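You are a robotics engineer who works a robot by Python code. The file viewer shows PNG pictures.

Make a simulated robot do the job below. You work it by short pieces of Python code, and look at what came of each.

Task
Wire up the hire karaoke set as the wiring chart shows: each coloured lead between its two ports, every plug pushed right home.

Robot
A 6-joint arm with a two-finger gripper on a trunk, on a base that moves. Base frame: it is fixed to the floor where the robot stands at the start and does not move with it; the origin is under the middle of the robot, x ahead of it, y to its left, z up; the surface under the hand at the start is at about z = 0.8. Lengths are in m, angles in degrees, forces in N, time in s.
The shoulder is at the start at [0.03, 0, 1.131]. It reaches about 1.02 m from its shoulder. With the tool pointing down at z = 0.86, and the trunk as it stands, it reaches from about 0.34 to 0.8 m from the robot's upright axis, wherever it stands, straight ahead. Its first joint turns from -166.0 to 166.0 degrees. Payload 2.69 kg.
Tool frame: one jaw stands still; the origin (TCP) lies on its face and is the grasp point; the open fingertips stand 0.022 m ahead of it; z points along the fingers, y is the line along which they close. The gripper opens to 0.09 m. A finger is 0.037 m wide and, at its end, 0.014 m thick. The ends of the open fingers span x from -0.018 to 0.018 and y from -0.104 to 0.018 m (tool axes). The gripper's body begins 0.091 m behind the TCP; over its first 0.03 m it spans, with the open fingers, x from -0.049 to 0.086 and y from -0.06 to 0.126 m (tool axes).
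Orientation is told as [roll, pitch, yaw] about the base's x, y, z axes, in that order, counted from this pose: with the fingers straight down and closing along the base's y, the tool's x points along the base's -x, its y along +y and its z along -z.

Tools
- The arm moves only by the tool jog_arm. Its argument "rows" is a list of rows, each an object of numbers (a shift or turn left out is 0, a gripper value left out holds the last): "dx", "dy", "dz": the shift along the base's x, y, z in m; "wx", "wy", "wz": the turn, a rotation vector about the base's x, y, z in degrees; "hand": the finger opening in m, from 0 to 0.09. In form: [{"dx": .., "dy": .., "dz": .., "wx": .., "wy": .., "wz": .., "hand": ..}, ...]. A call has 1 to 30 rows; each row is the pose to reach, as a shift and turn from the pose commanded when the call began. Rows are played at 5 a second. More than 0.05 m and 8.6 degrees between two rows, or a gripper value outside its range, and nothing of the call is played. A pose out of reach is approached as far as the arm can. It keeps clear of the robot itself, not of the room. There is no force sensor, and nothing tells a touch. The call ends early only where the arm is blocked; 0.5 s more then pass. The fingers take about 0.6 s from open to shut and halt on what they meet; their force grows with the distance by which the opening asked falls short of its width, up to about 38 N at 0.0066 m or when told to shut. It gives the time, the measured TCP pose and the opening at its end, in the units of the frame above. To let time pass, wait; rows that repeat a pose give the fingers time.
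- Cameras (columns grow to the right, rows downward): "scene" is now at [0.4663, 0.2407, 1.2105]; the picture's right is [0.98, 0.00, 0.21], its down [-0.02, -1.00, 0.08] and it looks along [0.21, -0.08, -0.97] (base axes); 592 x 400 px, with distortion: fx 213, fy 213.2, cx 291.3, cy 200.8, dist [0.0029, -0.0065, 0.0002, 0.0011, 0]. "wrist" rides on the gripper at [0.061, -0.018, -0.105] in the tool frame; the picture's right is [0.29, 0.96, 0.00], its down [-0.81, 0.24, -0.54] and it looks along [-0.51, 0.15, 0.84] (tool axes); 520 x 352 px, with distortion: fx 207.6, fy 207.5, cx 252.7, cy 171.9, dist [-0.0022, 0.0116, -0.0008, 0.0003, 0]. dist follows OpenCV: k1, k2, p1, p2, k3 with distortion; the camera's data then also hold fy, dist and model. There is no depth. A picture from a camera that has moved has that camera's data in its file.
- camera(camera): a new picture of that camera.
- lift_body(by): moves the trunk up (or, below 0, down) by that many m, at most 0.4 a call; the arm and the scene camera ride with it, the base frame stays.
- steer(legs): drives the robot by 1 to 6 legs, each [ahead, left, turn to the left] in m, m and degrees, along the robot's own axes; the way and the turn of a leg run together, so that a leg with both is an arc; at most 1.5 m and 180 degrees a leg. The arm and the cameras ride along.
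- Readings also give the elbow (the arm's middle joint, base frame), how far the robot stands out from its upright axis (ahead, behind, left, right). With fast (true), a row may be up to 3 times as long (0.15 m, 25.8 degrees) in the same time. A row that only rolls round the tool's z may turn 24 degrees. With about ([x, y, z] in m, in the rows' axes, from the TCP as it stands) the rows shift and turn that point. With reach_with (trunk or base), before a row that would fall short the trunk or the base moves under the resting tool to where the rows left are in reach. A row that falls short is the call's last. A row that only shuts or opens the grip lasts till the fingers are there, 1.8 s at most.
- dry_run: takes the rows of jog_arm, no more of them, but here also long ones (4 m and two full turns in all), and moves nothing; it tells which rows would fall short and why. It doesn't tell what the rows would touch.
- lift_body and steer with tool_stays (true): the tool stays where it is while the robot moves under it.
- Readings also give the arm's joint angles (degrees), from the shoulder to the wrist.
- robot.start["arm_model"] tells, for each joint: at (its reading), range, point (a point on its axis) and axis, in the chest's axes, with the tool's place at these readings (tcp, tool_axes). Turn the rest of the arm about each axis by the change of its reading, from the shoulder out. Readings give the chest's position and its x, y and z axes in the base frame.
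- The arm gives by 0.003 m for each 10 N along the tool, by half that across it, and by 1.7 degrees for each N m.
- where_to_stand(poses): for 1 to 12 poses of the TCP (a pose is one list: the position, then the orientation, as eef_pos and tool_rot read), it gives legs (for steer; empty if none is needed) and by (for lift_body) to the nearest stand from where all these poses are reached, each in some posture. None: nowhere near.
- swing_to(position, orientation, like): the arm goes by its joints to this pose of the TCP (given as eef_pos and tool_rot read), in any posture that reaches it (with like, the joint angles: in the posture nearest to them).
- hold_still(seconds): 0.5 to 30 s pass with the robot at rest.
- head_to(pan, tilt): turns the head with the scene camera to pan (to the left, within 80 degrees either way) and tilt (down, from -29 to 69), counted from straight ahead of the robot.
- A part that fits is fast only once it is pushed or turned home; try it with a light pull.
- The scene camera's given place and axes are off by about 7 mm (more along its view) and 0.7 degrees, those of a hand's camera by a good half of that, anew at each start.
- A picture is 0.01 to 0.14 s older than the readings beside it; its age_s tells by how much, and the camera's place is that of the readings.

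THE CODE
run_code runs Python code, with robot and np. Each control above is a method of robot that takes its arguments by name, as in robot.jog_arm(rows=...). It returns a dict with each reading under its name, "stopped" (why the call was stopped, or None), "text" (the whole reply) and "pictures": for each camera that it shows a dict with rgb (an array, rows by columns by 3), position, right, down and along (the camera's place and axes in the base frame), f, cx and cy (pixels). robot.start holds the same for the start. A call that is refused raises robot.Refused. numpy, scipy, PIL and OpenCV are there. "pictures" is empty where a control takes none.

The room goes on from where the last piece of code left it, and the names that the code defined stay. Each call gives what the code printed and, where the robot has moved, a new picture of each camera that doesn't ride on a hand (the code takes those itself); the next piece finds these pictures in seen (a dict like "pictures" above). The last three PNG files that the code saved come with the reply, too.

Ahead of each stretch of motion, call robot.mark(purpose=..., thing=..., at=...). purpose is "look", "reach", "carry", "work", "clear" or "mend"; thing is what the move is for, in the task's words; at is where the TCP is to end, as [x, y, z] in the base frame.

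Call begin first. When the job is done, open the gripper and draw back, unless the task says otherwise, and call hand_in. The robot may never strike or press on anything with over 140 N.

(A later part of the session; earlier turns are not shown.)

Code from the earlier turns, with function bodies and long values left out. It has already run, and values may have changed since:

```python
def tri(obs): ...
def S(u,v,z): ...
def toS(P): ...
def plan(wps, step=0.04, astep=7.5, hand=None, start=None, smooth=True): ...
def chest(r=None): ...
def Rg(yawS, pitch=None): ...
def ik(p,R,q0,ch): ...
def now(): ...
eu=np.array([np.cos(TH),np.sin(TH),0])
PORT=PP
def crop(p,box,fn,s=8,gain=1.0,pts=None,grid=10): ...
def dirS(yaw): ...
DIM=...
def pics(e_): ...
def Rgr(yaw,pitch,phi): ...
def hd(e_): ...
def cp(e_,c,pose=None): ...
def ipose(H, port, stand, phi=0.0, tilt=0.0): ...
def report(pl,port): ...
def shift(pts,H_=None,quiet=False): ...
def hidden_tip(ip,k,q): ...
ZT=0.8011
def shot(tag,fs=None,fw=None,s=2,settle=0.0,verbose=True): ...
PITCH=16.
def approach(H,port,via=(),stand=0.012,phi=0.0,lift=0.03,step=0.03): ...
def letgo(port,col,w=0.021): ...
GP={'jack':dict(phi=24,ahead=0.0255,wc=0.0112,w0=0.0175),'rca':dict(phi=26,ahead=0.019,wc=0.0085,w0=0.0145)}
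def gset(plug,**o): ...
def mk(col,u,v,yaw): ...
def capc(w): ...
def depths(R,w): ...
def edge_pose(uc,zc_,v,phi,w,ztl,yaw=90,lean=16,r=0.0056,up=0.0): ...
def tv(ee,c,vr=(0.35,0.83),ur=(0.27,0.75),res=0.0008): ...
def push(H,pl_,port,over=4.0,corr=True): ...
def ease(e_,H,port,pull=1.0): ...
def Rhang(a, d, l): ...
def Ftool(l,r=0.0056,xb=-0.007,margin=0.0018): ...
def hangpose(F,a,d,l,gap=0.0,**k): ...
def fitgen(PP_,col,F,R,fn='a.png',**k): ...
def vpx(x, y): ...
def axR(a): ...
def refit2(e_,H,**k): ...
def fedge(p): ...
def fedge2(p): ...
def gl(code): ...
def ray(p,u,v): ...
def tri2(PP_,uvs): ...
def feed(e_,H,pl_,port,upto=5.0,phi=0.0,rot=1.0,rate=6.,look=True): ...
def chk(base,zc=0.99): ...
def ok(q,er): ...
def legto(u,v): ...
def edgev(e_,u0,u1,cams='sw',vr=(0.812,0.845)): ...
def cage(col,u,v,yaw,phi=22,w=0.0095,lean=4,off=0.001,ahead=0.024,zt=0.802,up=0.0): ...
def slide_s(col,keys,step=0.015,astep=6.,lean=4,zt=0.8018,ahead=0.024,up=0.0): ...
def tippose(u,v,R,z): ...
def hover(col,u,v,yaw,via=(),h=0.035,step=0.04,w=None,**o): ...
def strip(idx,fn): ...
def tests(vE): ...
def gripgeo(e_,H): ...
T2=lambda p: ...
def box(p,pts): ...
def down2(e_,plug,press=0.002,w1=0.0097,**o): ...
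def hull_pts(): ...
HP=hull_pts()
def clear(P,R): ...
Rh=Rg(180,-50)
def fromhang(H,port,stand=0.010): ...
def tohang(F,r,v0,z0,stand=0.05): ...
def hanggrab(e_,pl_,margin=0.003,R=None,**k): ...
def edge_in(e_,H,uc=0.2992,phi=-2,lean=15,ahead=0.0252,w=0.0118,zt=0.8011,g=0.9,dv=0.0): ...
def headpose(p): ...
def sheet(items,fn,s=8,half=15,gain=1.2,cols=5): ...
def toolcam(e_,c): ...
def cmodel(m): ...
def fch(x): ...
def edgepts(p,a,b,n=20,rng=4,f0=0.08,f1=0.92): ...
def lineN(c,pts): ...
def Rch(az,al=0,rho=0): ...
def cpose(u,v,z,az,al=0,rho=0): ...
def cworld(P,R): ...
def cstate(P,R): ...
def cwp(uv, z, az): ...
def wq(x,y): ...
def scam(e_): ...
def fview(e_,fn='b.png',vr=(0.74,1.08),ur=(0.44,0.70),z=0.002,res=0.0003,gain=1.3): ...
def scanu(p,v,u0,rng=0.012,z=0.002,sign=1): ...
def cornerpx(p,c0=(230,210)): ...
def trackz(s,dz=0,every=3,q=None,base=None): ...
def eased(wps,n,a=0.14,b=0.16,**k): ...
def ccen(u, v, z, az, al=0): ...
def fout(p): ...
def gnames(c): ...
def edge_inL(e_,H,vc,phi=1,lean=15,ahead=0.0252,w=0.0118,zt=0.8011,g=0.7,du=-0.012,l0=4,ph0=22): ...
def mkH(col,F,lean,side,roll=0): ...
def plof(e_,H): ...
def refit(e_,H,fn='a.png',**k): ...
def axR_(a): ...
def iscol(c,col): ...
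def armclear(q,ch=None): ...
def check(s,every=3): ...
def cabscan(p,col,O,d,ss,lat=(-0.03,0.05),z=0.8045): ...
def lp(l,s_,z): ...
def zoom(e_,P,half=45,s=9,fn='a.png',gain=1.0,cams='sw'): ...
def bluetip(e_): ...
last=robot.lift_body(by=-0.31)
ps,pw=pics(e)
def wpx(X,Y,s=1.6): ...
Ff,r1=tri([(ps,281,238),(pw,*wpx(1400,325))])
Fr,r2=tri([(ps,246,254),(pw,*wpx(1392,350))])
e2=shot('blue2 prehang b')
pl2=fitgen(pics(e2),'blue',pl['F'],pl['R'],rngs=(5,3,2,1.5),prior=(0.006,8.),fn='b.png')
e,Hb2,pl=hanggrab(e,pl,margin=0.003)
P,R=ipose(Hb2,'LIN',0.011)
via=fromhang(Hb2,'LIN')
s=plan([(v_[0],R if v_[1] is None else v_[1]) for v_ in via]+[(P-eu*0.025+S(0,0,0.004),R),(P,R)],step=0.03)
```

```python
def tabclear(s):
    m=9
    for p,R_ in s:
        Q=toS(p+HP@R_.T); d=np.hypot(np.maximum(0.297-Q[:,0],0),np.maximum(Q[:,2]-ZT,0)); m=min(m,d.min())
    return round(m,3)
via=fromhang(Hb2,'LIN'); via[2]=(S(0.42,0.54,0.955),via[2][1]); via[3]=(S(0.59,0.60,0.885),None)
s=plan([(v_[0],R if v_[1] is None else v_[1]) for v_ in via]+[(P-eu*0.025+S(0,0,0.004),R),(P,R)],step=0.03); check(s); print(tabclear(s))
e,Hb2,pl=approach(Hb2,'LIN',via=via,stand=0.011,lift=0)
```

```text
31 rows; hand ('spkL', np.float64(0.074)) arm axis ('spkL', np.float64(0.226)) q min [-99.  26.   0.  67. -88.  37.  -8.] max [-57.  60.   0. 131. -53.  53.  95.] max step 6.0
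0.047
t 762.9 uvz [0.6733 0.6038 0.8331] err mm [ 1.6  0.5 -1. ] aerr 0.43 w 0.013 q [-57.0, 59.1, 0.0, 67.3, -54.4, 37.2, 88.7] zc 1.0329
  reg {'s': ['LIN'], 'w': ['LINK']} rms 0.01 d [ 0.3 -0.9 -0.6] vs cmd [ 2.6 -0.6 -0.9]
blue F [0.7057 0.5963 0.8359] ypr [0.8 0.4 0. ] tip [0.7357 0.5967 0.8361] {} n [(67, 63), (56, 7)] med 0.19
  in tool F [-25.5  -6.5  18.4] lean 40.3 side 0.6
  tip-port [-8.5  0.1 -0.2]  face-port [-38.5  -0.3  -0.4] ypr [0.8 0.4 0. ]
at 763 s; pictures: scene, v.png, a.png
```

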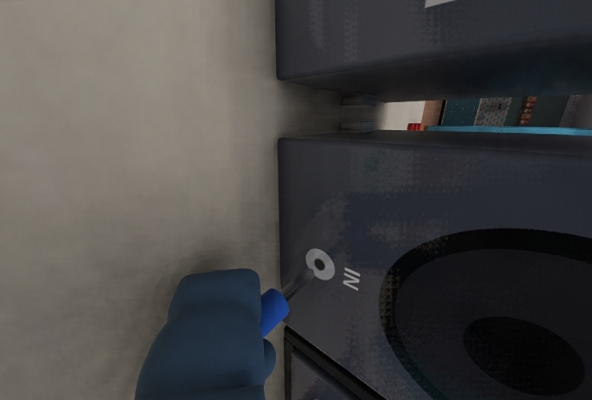

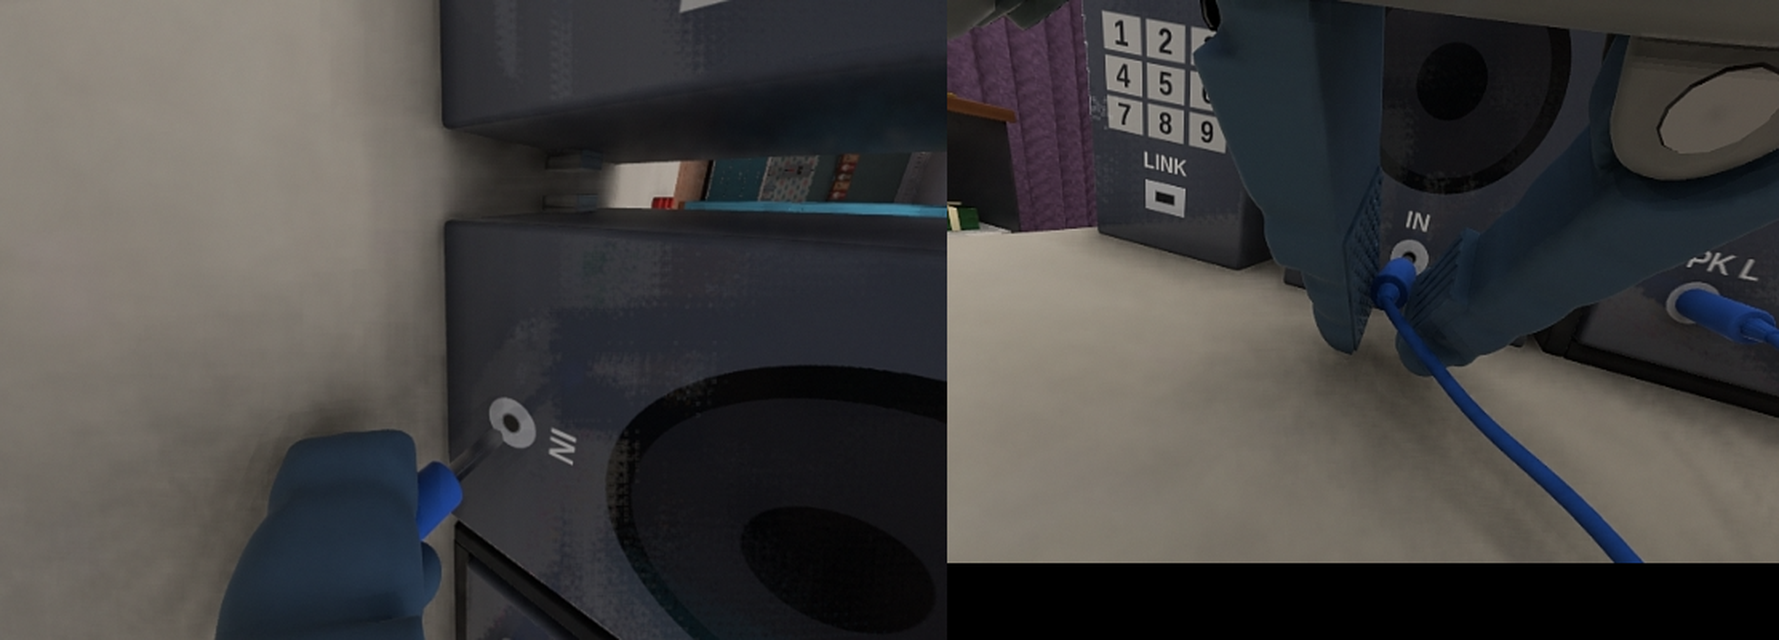

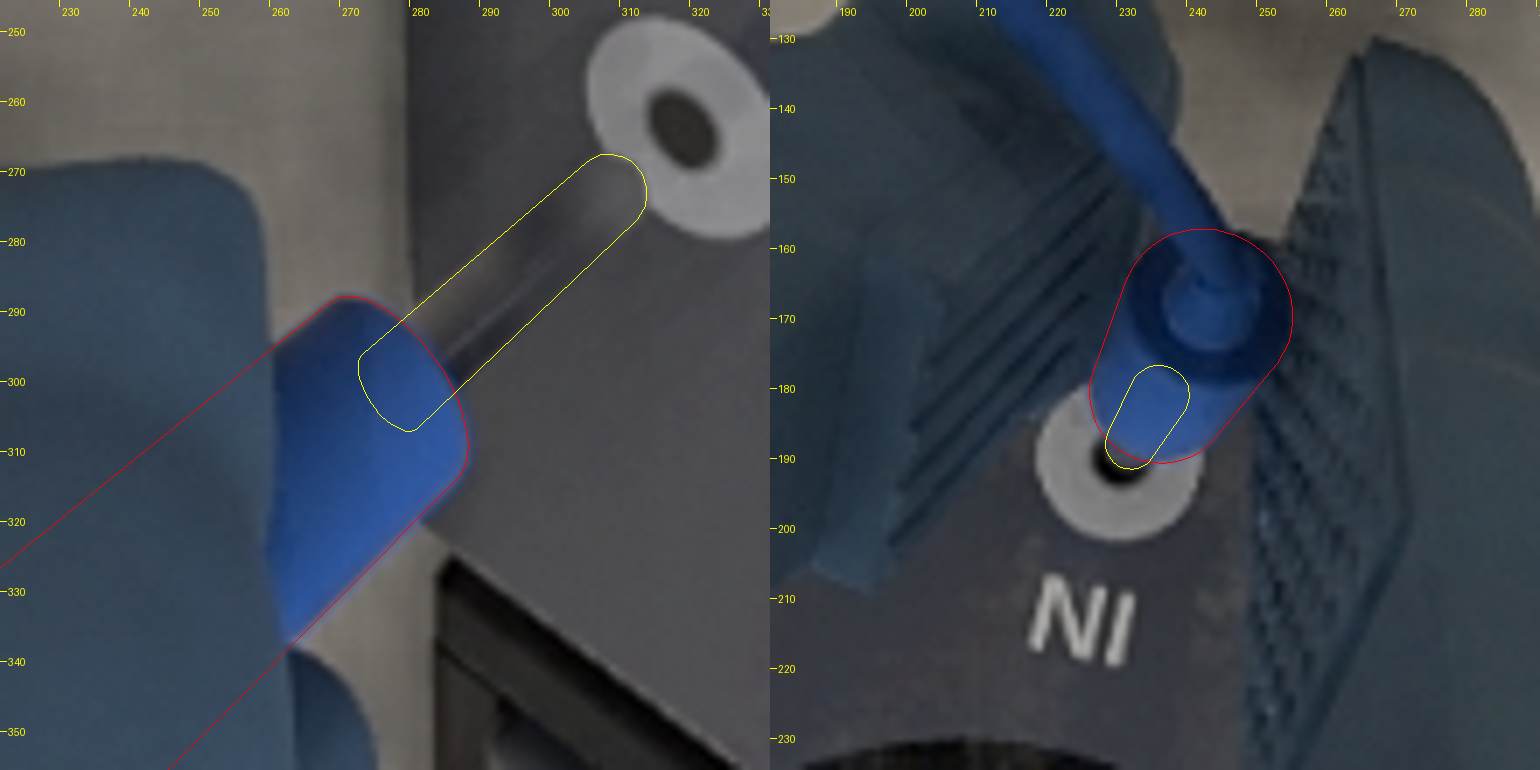

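```python
eL=e
e,Hb2,pl=feed(e,Hb2,pl,'LIN',upto=-2.0)
d=(toS(pl['tip'])-toS(PORT['LIN']))*1000
if np.hypot(d[1],d[2])<0.8:
    e,Hb2,pl=feed(e,Hb2,pl,'LIN',upto=24)
```

```text
t 763.7 uvz [0.6802 0.6054 0.8359] err mm [2.  1.4 1.2] aerr 0.38 w 0.013 q [-56.6, 59.9, 0.0, 64.9, -51.9, 38.3, 86.1] zc 1.0329
  reg {'s': [], 'w': ['LINK']} rms 0.00 d [ 0.  -0.   0.1] vs cmd [2.2 0.8 0.9]
blue F [0.7118 0.598  0.8381] ypr [-0.3  0.3  0. ] tip [0.7418 0.5978 0.8383] {} n [(67, 0), (54, 0)] med 0.17
  in tool F [-25.6  -6.6  18.3] lean 39.9 side 0.0
  tip-port [-2.4  1.3  2. ]  face-port [-32.4   1.4   1.8] ypr [-0.3  0.3  0. ]
at 764 s; pictures: scene, a.png
```

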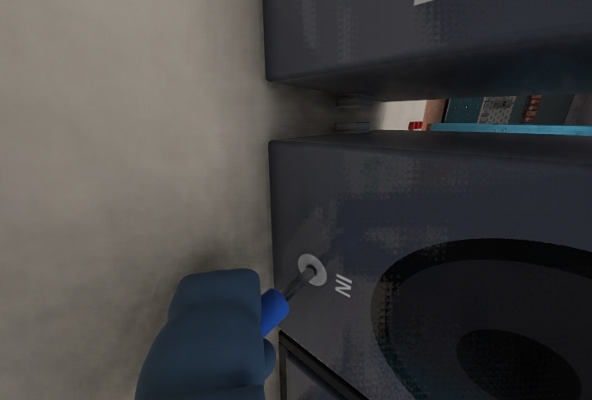

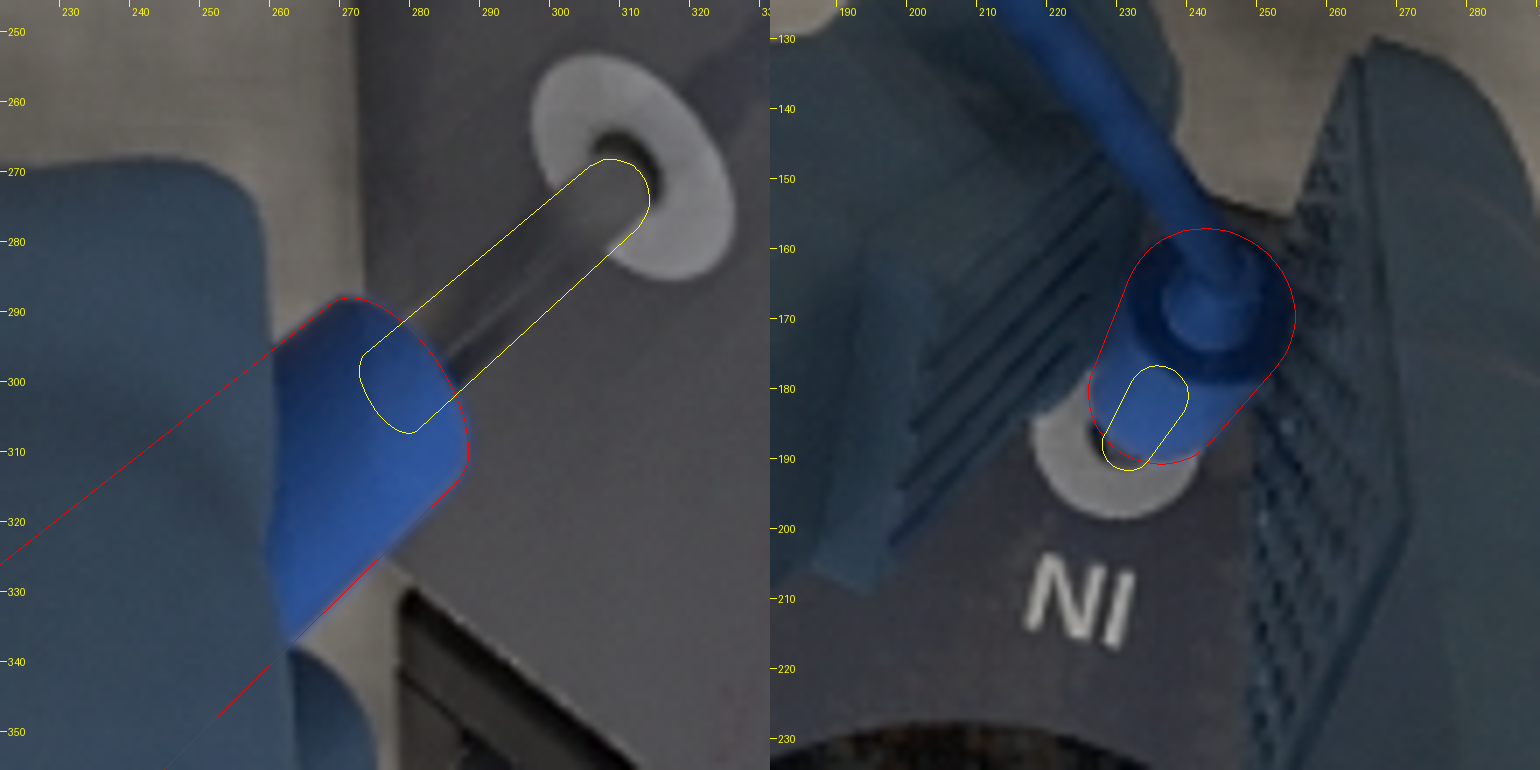

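```python
shift([(0,-0.7,-1.0),(0.2,-1.2,-1.9)])
e=shot('blue2 centred'); Hb2,pl=refit(e,Hb2,rngs=(3,2,1.5),mask=hidden_tip,prior=(0.003,1.)); d=report(pl,'LIN')
```

```text
t 764.5 uvz [0.6809 0.6039 0.8353] err mm [2.4 1.2 2.5] aerr 0.38 w 0.013 q [-56.6, 60.1, 0.0, 65.0, -52.1, 38.2, 86.3] zc 1.0329
  reg {'s': [], 'w': ['LINK']} rms 0.01 d [0.  0.  0.3] vs cmd [2.3 1.4 1.1]
blue F [0.7121 0.5974 0.8364] ypr [-0.3  0.3  0. ] tip [0.7421 0.5972 0.8365] {} n [(68, 0), (49, 0)] med 0.15
  in tool F [-25.6  -6.6  18.3] lean 39.8 side 0.1
  tip-port [-2.1  0.7  0.2]  face-port [-32.1   0.8   0.1] ypr [-0.3  0.3  0. ]
at 765 s; pictures: scene, a.png
```

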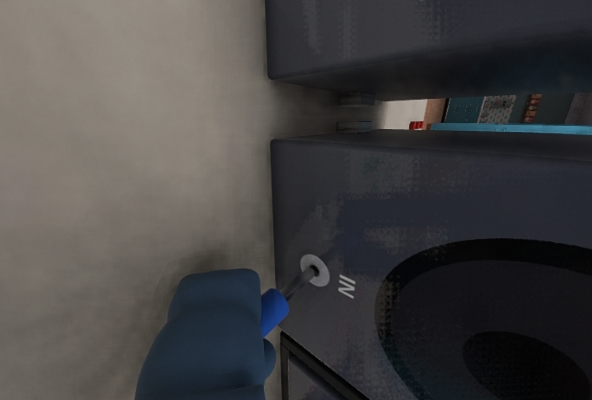

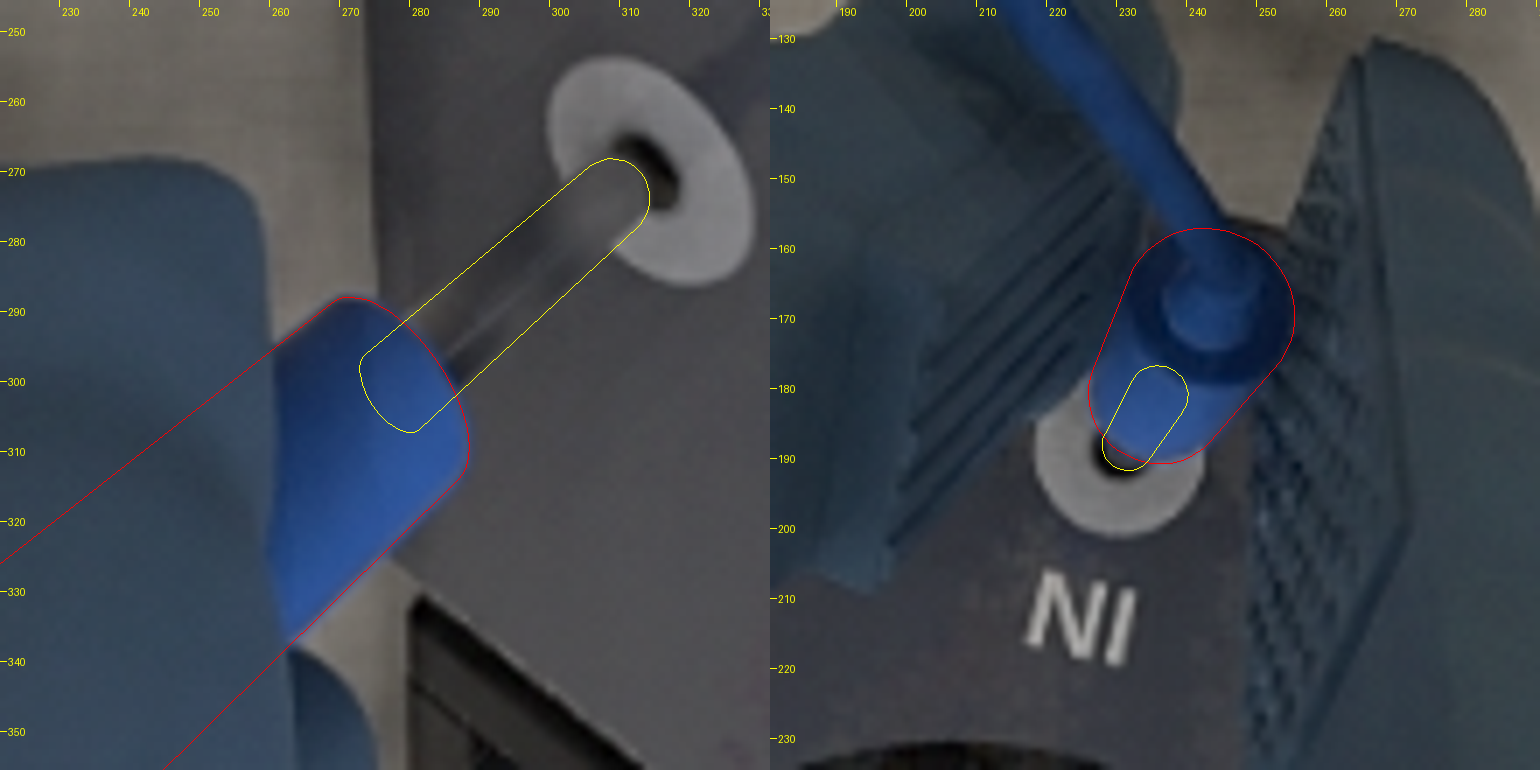

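```python
e,Hb2,pl=feed(e,Hb2,pl,'LIN',upto=24)
```

```text
t 766.2 uvz [0.7039 0.6035 0.8334] err mm [-0.7  1.7  0.6] aerr 0.41 w 0.013 q [-55.1, 62.6, 0.0, 59.6, -48.8, 38.9, 81.3] zc 1.0344
  reg {'s': [], 'w': ['LINK']} rms 0.00 d [-0.1  0.1 -0.1] vs cmd [-1.   2.   1.4]
blue F [0.7348 0.5969 0.8366] ypr [ 0.3 -0.4  0. ] tip [0.7648 0.5971 0.8364] {} n [(68, 0), (42, 0)] med 0.10
  in tool F [-25.6  -6.6  18.3] lean 40.3 side 0.7
  tip-port [20.6  0.5  0.1]  face-port [-9.4  0.4  0.3] ypr [ 0.3 -0.4  0. ]
at 766 s; pictures: scene, a.png
```

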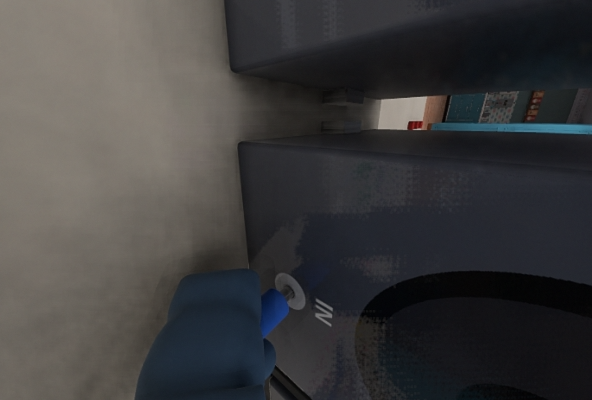

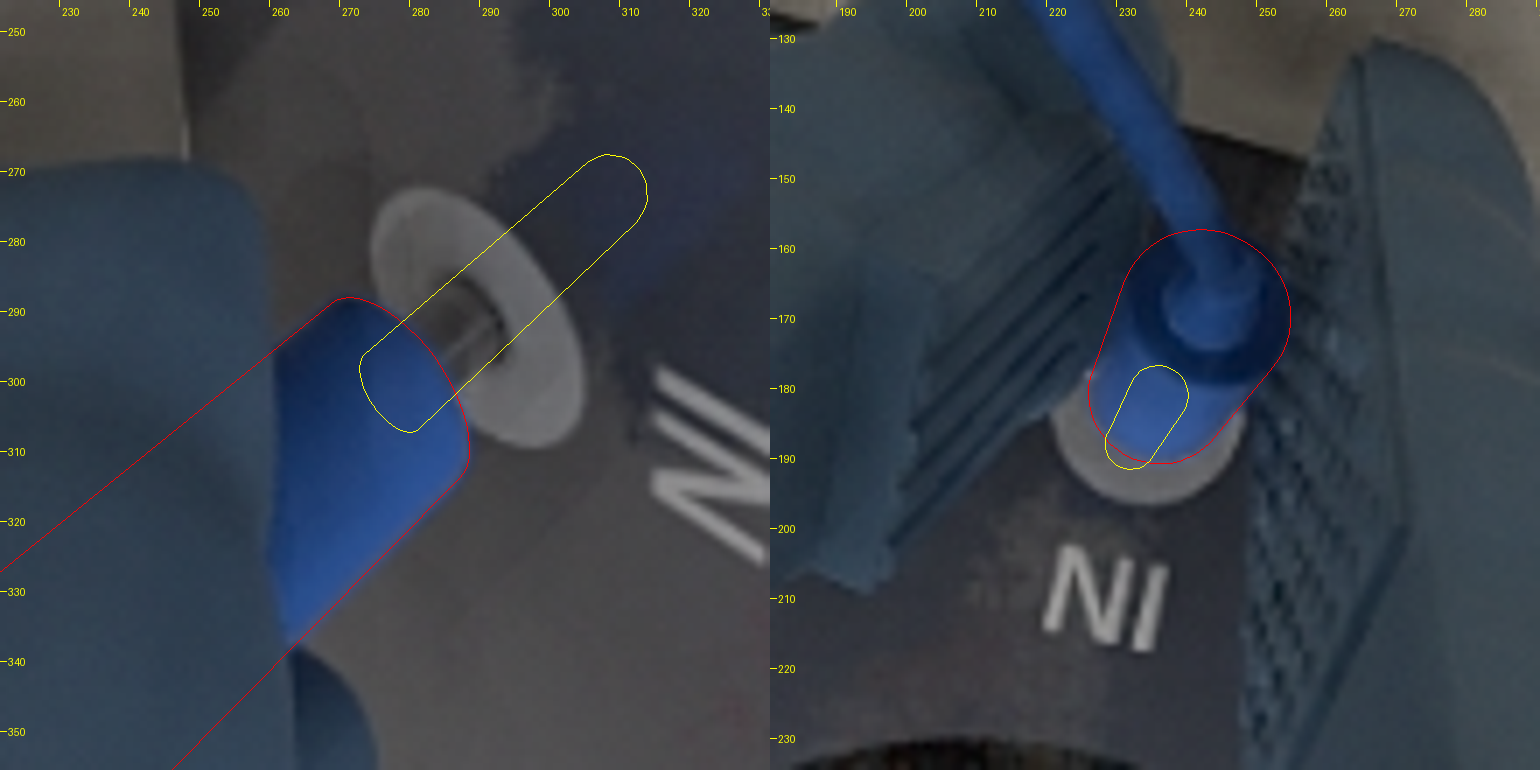

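```python
e,Hb2,pl=push(Hb2,pl,'LIN',over=3.5)
```

```text
t 767.4 uvz [0.7119 0.6034 0.8347] err mm [-5.5  1.9  2. ] aerr 0.34 w 0.013 q [-54.5, 63.9, 0.0, 56.9, -47.0, 39.6, 78.9] zc 1.0329
  reg {'s': [], 'w': ['LINK']} rms 0.00 d [ 0. -0.  0.] vs cmd [-5.2  1.8  1.8]
blue F [0.7435 0.5965 0.8366] ypr [-0.1 -1.4  0. ] tip [0.7735 0.5964 0.8358] {} n [(66, 0), (37, 0)] med 0.16
  in tool F [-25.4  -6.6  18.4] lean 41.2 side 0.4
  tip-port [29.3 -0.1 -0.5]  face-port [-0.7 -0.   0.3] ypr [-0.1 -1.4  0. ]
at 767 s; pictures: scene, a.png
```

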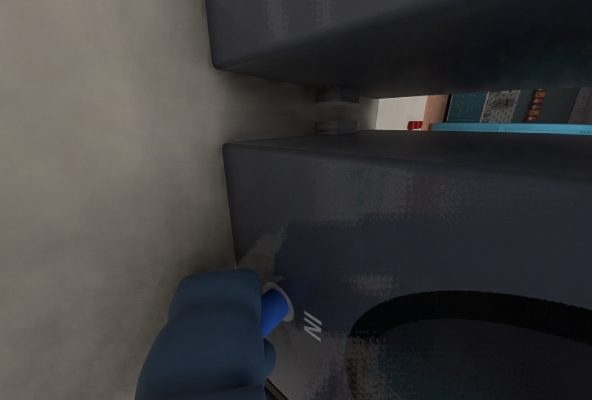

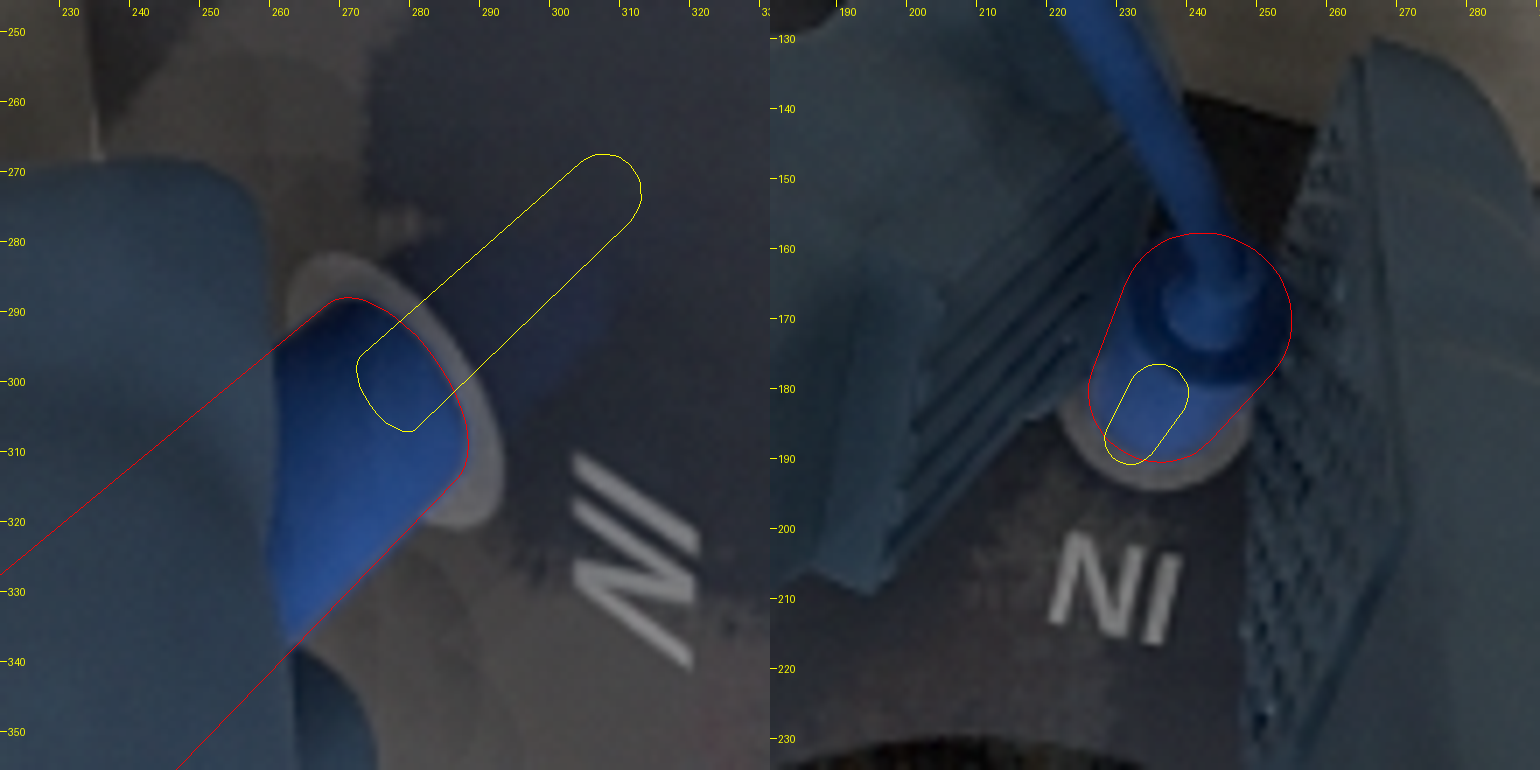

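```python
ep=e
shift([(1.2,0,0),(2.2,0,0),(2.2,0,0)])
e=shot('blue2 pushed2'); Hb2,pl=refit(e,Hb2,rngs=(3,2,1.5),mask=hidden_tip,prior=(0.003,1.)); report(pl,'LIN')
```

```text
t 768.1 uvz [0.712  0.6035 0.8346] err mm [-7.6  2.   1.9] aerr 0.34 w 0.013 q [-54.5, 64.0, 0.0, 56.7, -47.1, 39.7, 78.9] zc 1.0332
  reg {'s': [], 'w': ['LINK']} rms 0.00 d [ 0.1 -0.1 -0. ] vs cmd [-7.2  2.   1.6]
blue F [0.7437 0.5965 0.8364] ypr [-0.5 -1.6  0. ] tip [0.7737 0.5963 0.8356] {} n [(67, 0), (30, 0)] med 0.14
  in tool F [-25.4  -6.7  18.5] lean 41.5 side -0.0
  tip-port [29.5 -0.2 -0.7]  face-port [-0.5  0.   0.1] ypr [-0.5 -1.6  0. ]
at 768 s; pictures: scene, a.png
```

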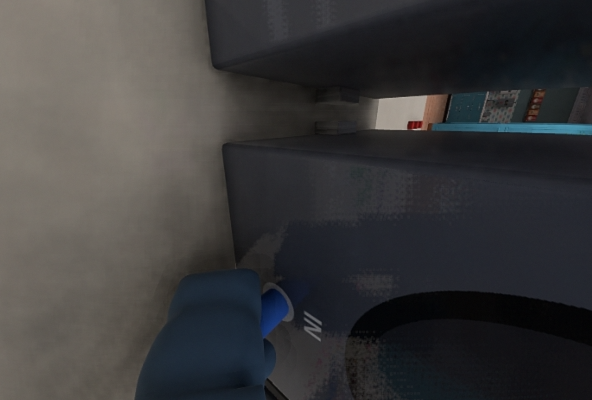

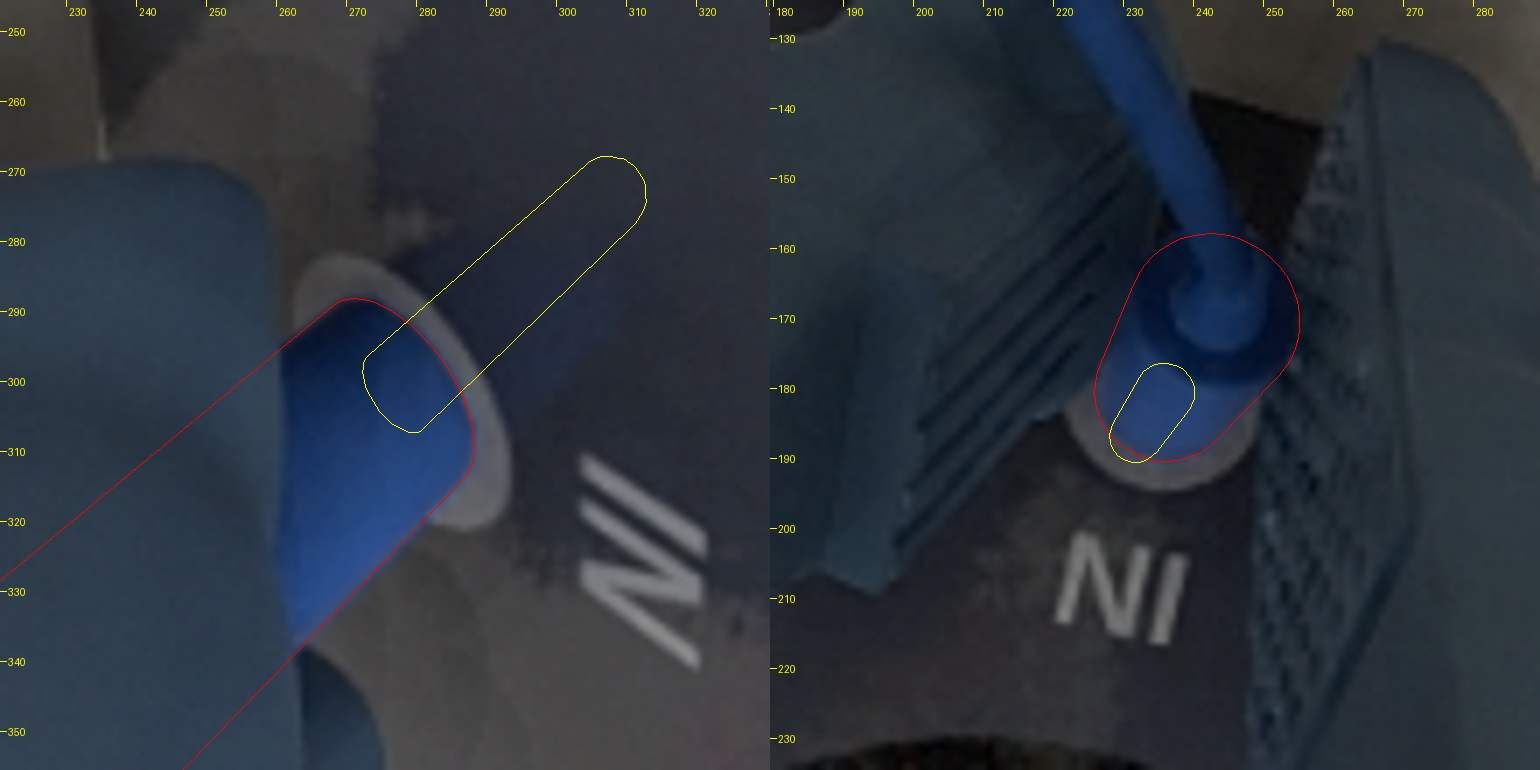

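```python
e,Hb2,pl=ease(e,Hb2,'LIN',pull=3.5)
```

```text
t 768.9 uvz [0.7119 0.6029 0.8345] err mm [2.9 1.4 1.8] aerr 0.44 w 0.013 q [-54.6, 62.9, 0.0, 58.7, -48.2, 38.5, 79.9] zc 1.0333
  reg {'s': [], 'w': ['LINK']} rms 0.01 d [ 0.7 -0.3  0.4] vs cmd [3.6 1.3 1.7]
blue F [0.7439 0.5963 0.8366] ypr [ 0.2 -1.4  0. ] tip [0.7739 0.5964 0.8359] {} n [(67, 0), (38, 0)] med 0.16
  in tool F [-25.4  -6.6  18.4] lean 41.4 side -0.0
  tip-port [29.7 -0.1 -0.4]  face-port [-0.3 -0.2  0.3] ypr [ 0.2 -1.4  0. ]
at 769 s; pictures: scene, a.png
```

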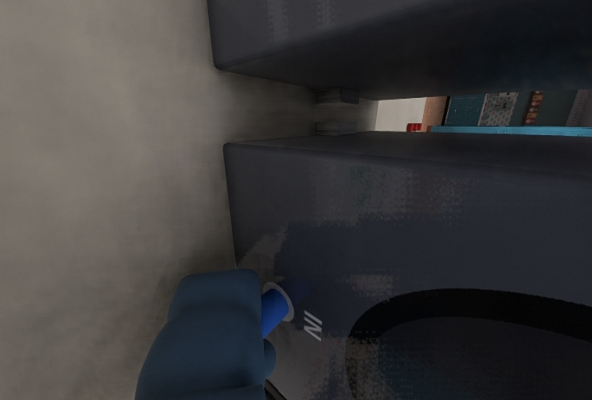

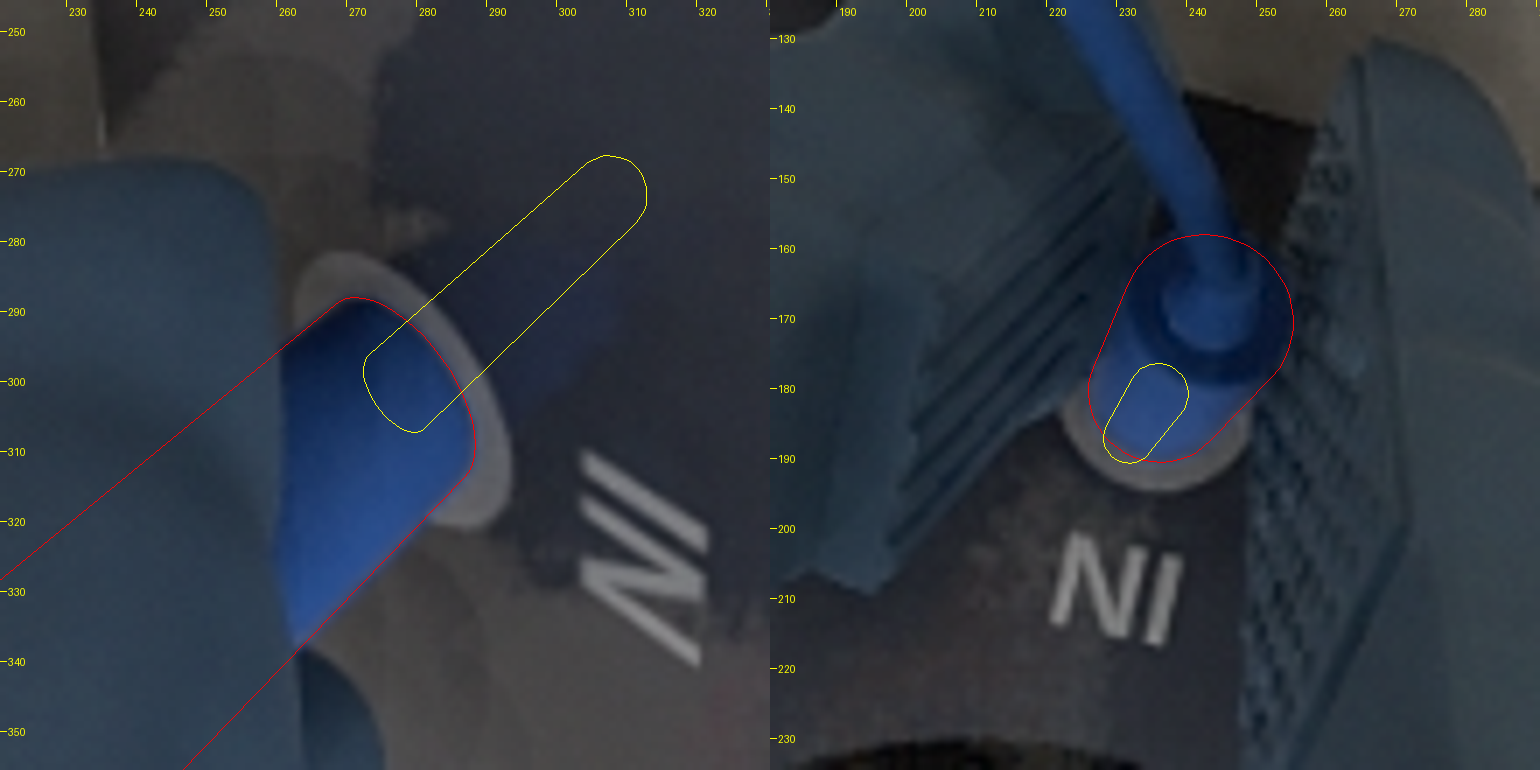

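```python
for w in (0.010,0.012,0.016,0.019,0.022,0.026): print(w,np.round(np.array(capc(w))*1e3,1))
```

```text
0.01 [-20.5   4.3]
0.012 [-22.5   5. ]
0.016 [-26.5   6.2]
0.019 [-29.5   7. ]
0.022 [-32.5   7.8]
0.026 [-36.5   8.8]
at 769 s; pictures: none, as the robot has not moved
```

```python
DIM['usb'].update(L=0.0305,r=0.0095,h=0.0053,T=0.0095,t=0.0068)
def gpose(plug,phi=22,ahead=0.0255,gap=0.001,w=None,press=0.0,lean=None,zt=None):
    yaw,pit=plug['ypr'][:2]; d=plug['d']; ph=np.radians(phi); r=d['r'] if 'h' not in d else d['r']*np.cos(ph)+d['h']*abs(np.sin(ph))
    R=Rgr(yaw,(PITCH if lean is None else lean)+min(pit,0),phi); F=plug['F']
    z=(ZT if zt is None else zt)+max(depths(R,w))-press
    lam=(r+gap+(F[2]-z)*np.sin(ph))/np.cos(ph)
    P=F-dirS(yaw)*ahead+dirS(yaw+90)*lam; P[2]=z; return P,R
GP['usb']=dict(phi=14,ahead=0.0255,wc=0.017,w0=0.0235,lean=13)
pg=mk('grey',0.410,-0.240,84); G,G2,Rr,ax,g=gset(pg); print(toS(G),toS(G2),depths(Rr,0.017),depths(Rr,0.0235),clear(G2,Rr))
Hg=dict(F=Rr.T@(pg['F']-G2),R=Rr.T@pg['R'],col='grey'); print((Hg['F']*1e3).round(1))
for port in ('LINK','PPAD'):
    P,R=ipose(Hg,port,-0.0095); print(port,toS(P),clear(P,R))
t,R=now(); r0=(t-R[:,2]*0.05-eu*0.02,R)
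wps=[r0,(S(0.56,0.55,0.98),Rgr(5,28,0)),(S(0.42,0.33,1.03),Rgr(15,13,5)),(S(0.385,0.05,1.04),Rgr(40,10,10)),(S(0.385,-0.20,1.0),Rgr(75,12,13)),(G+ax*0.075,Rr),(G+ax*0.035,Rr)]
s=plan(wps,step=0.04); check(s)
```

```text
[ 0.4008 -0.2647  0.8275] [ 0.4015 -0.2647  0.8243] (np.float64(0.02261981217462795), np.float64(0.023215899374766244)) (np.float64(0.02261981217462795), np.float64(0.0264150463097109)) ('chartlow', np.float64(0.048), 'minz 0.877')
[-21.3 -10.   21.3]
LINK [0.7187 0.7626 0.854 ] ('pad', np.float64(-0.006), 'minz 0.907')
PPAD [0.7186 0.4673 0.9741] ('stack', np.float64(-0.005), 'minz 1.027')
32 rows; hand ('chartlow', np.float64(0.04)) arm axis ('chart', np.float64(0.156)) q min [ -58.   -8.    0.   63.  -49.   38. -129.] max [ 37.  60.   0. 132.  17.  72.  84.] max step 12.0
at 769 s; pictures: none, as the robot has not moved
```

```python
GP['usb']['lean']=15
letgo('LIN','blue',0.0215)
t,R=now(); r0=(t-R[:,2]*0.03-eu*0.015,R)
e,pl=hover('grey',0.410,-0.240,84,via=[r0,(S(0.56,0.55,0.98),Rgr(5,28,0)),(S(0.42,0.33,1.03),Rgr(15,13,5)),(S(0.385,0.05,1.04),Rgr(40,10,10)),(S(0.385,-0.20,1.0),Rgr(75,12,13))],h=0.035)
```

```text
t 778.4 uvz [ 0.4121 -0.2626  0.8626] err mm [2.8 3.  0.7] aerr 0.42 w 0.0236 q [37.5, 38.1, 0.0, 97.8, 3.4, 64.5, -129.7] zc 1.0326
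  reg {'s': [], 'w': []} rms 0.00 d [0. 0. 0.] vs cmd [2.6 2.5 0.3]
grey F [ 0.4097 -0.2423  0.8095] ypr [75.3  0.   0. ] tip [ 0.4121 -0.2331  0.8095] {} n [(62, 24), (44, 4)] med 0.22
at 778 s; pictures: scene, v.png, a.png
```

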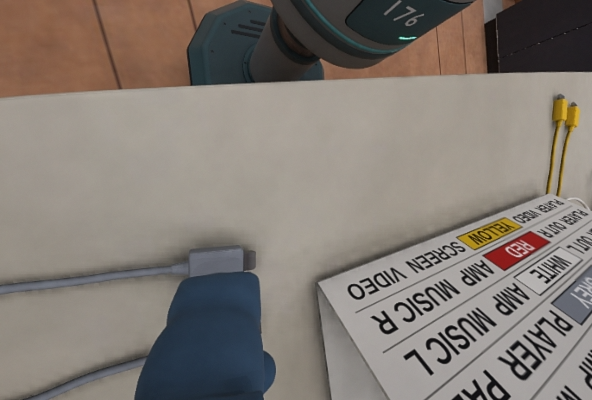

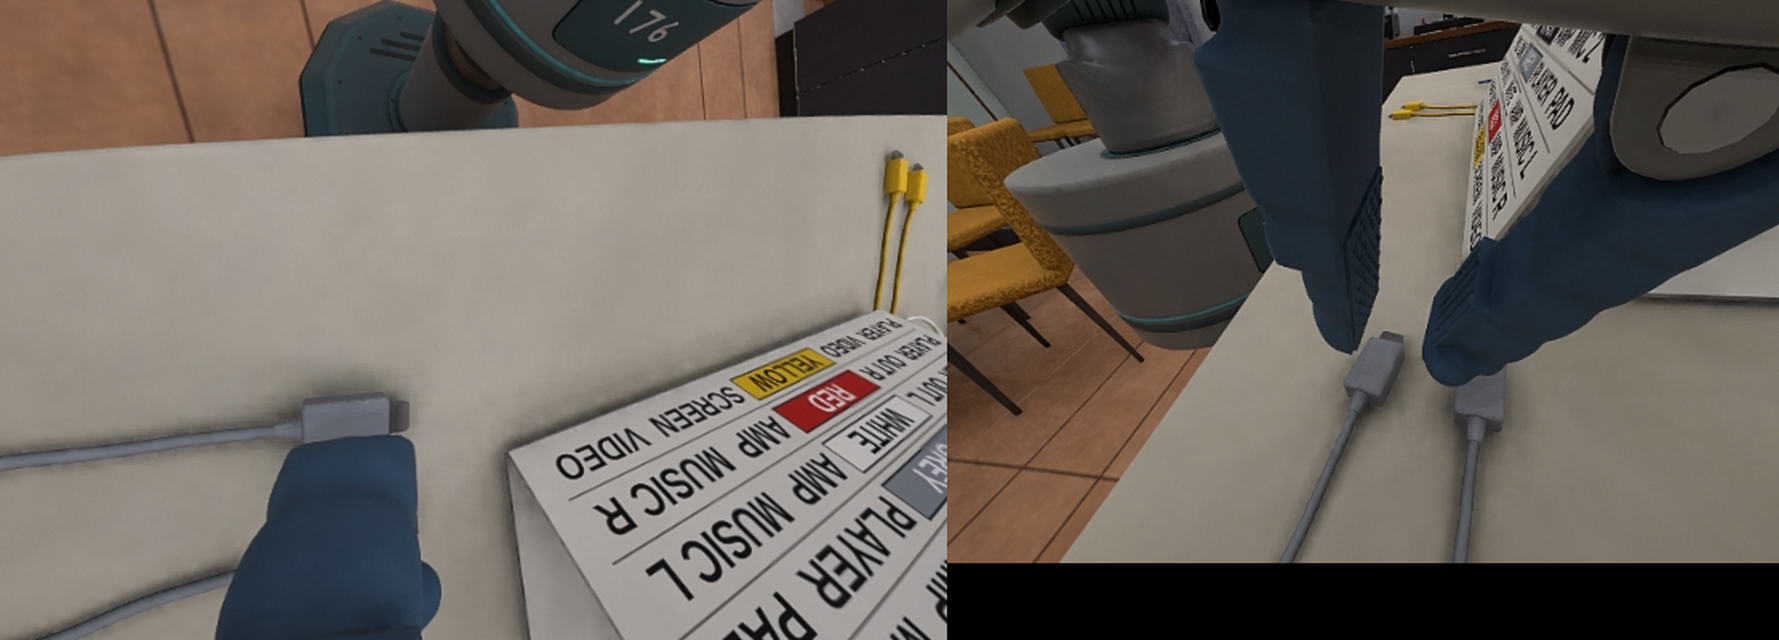

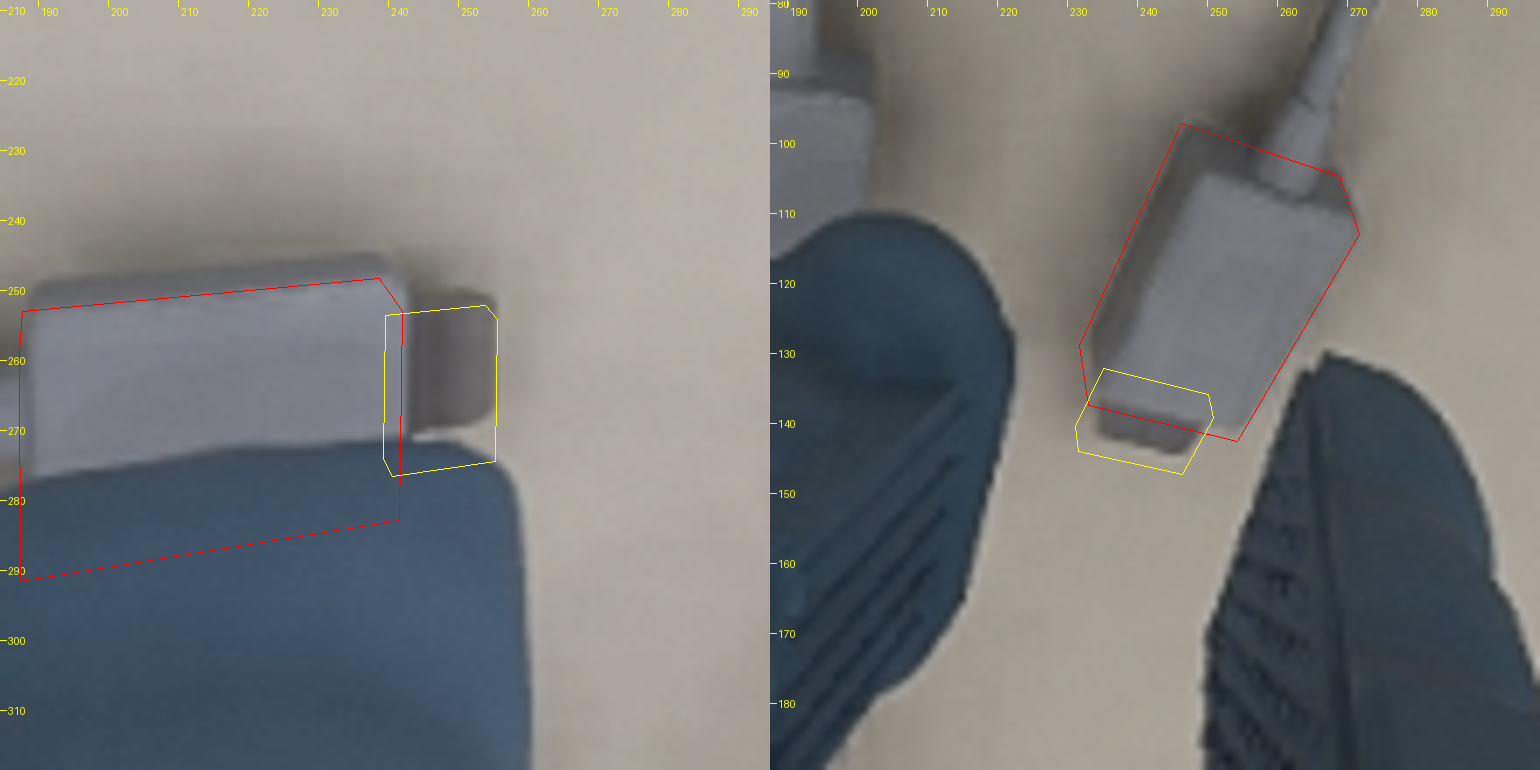

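```python
eg=e
a=crop(cp(e,'s'),(175,232,270,292),None,16,1.25); a.save('a.png')
b=crop(cp(e,'w'),(222,85,282,152),None,16,1.35); b.save('b.png')
```

```text
at 778 s; pictures: a.png, b.png
```

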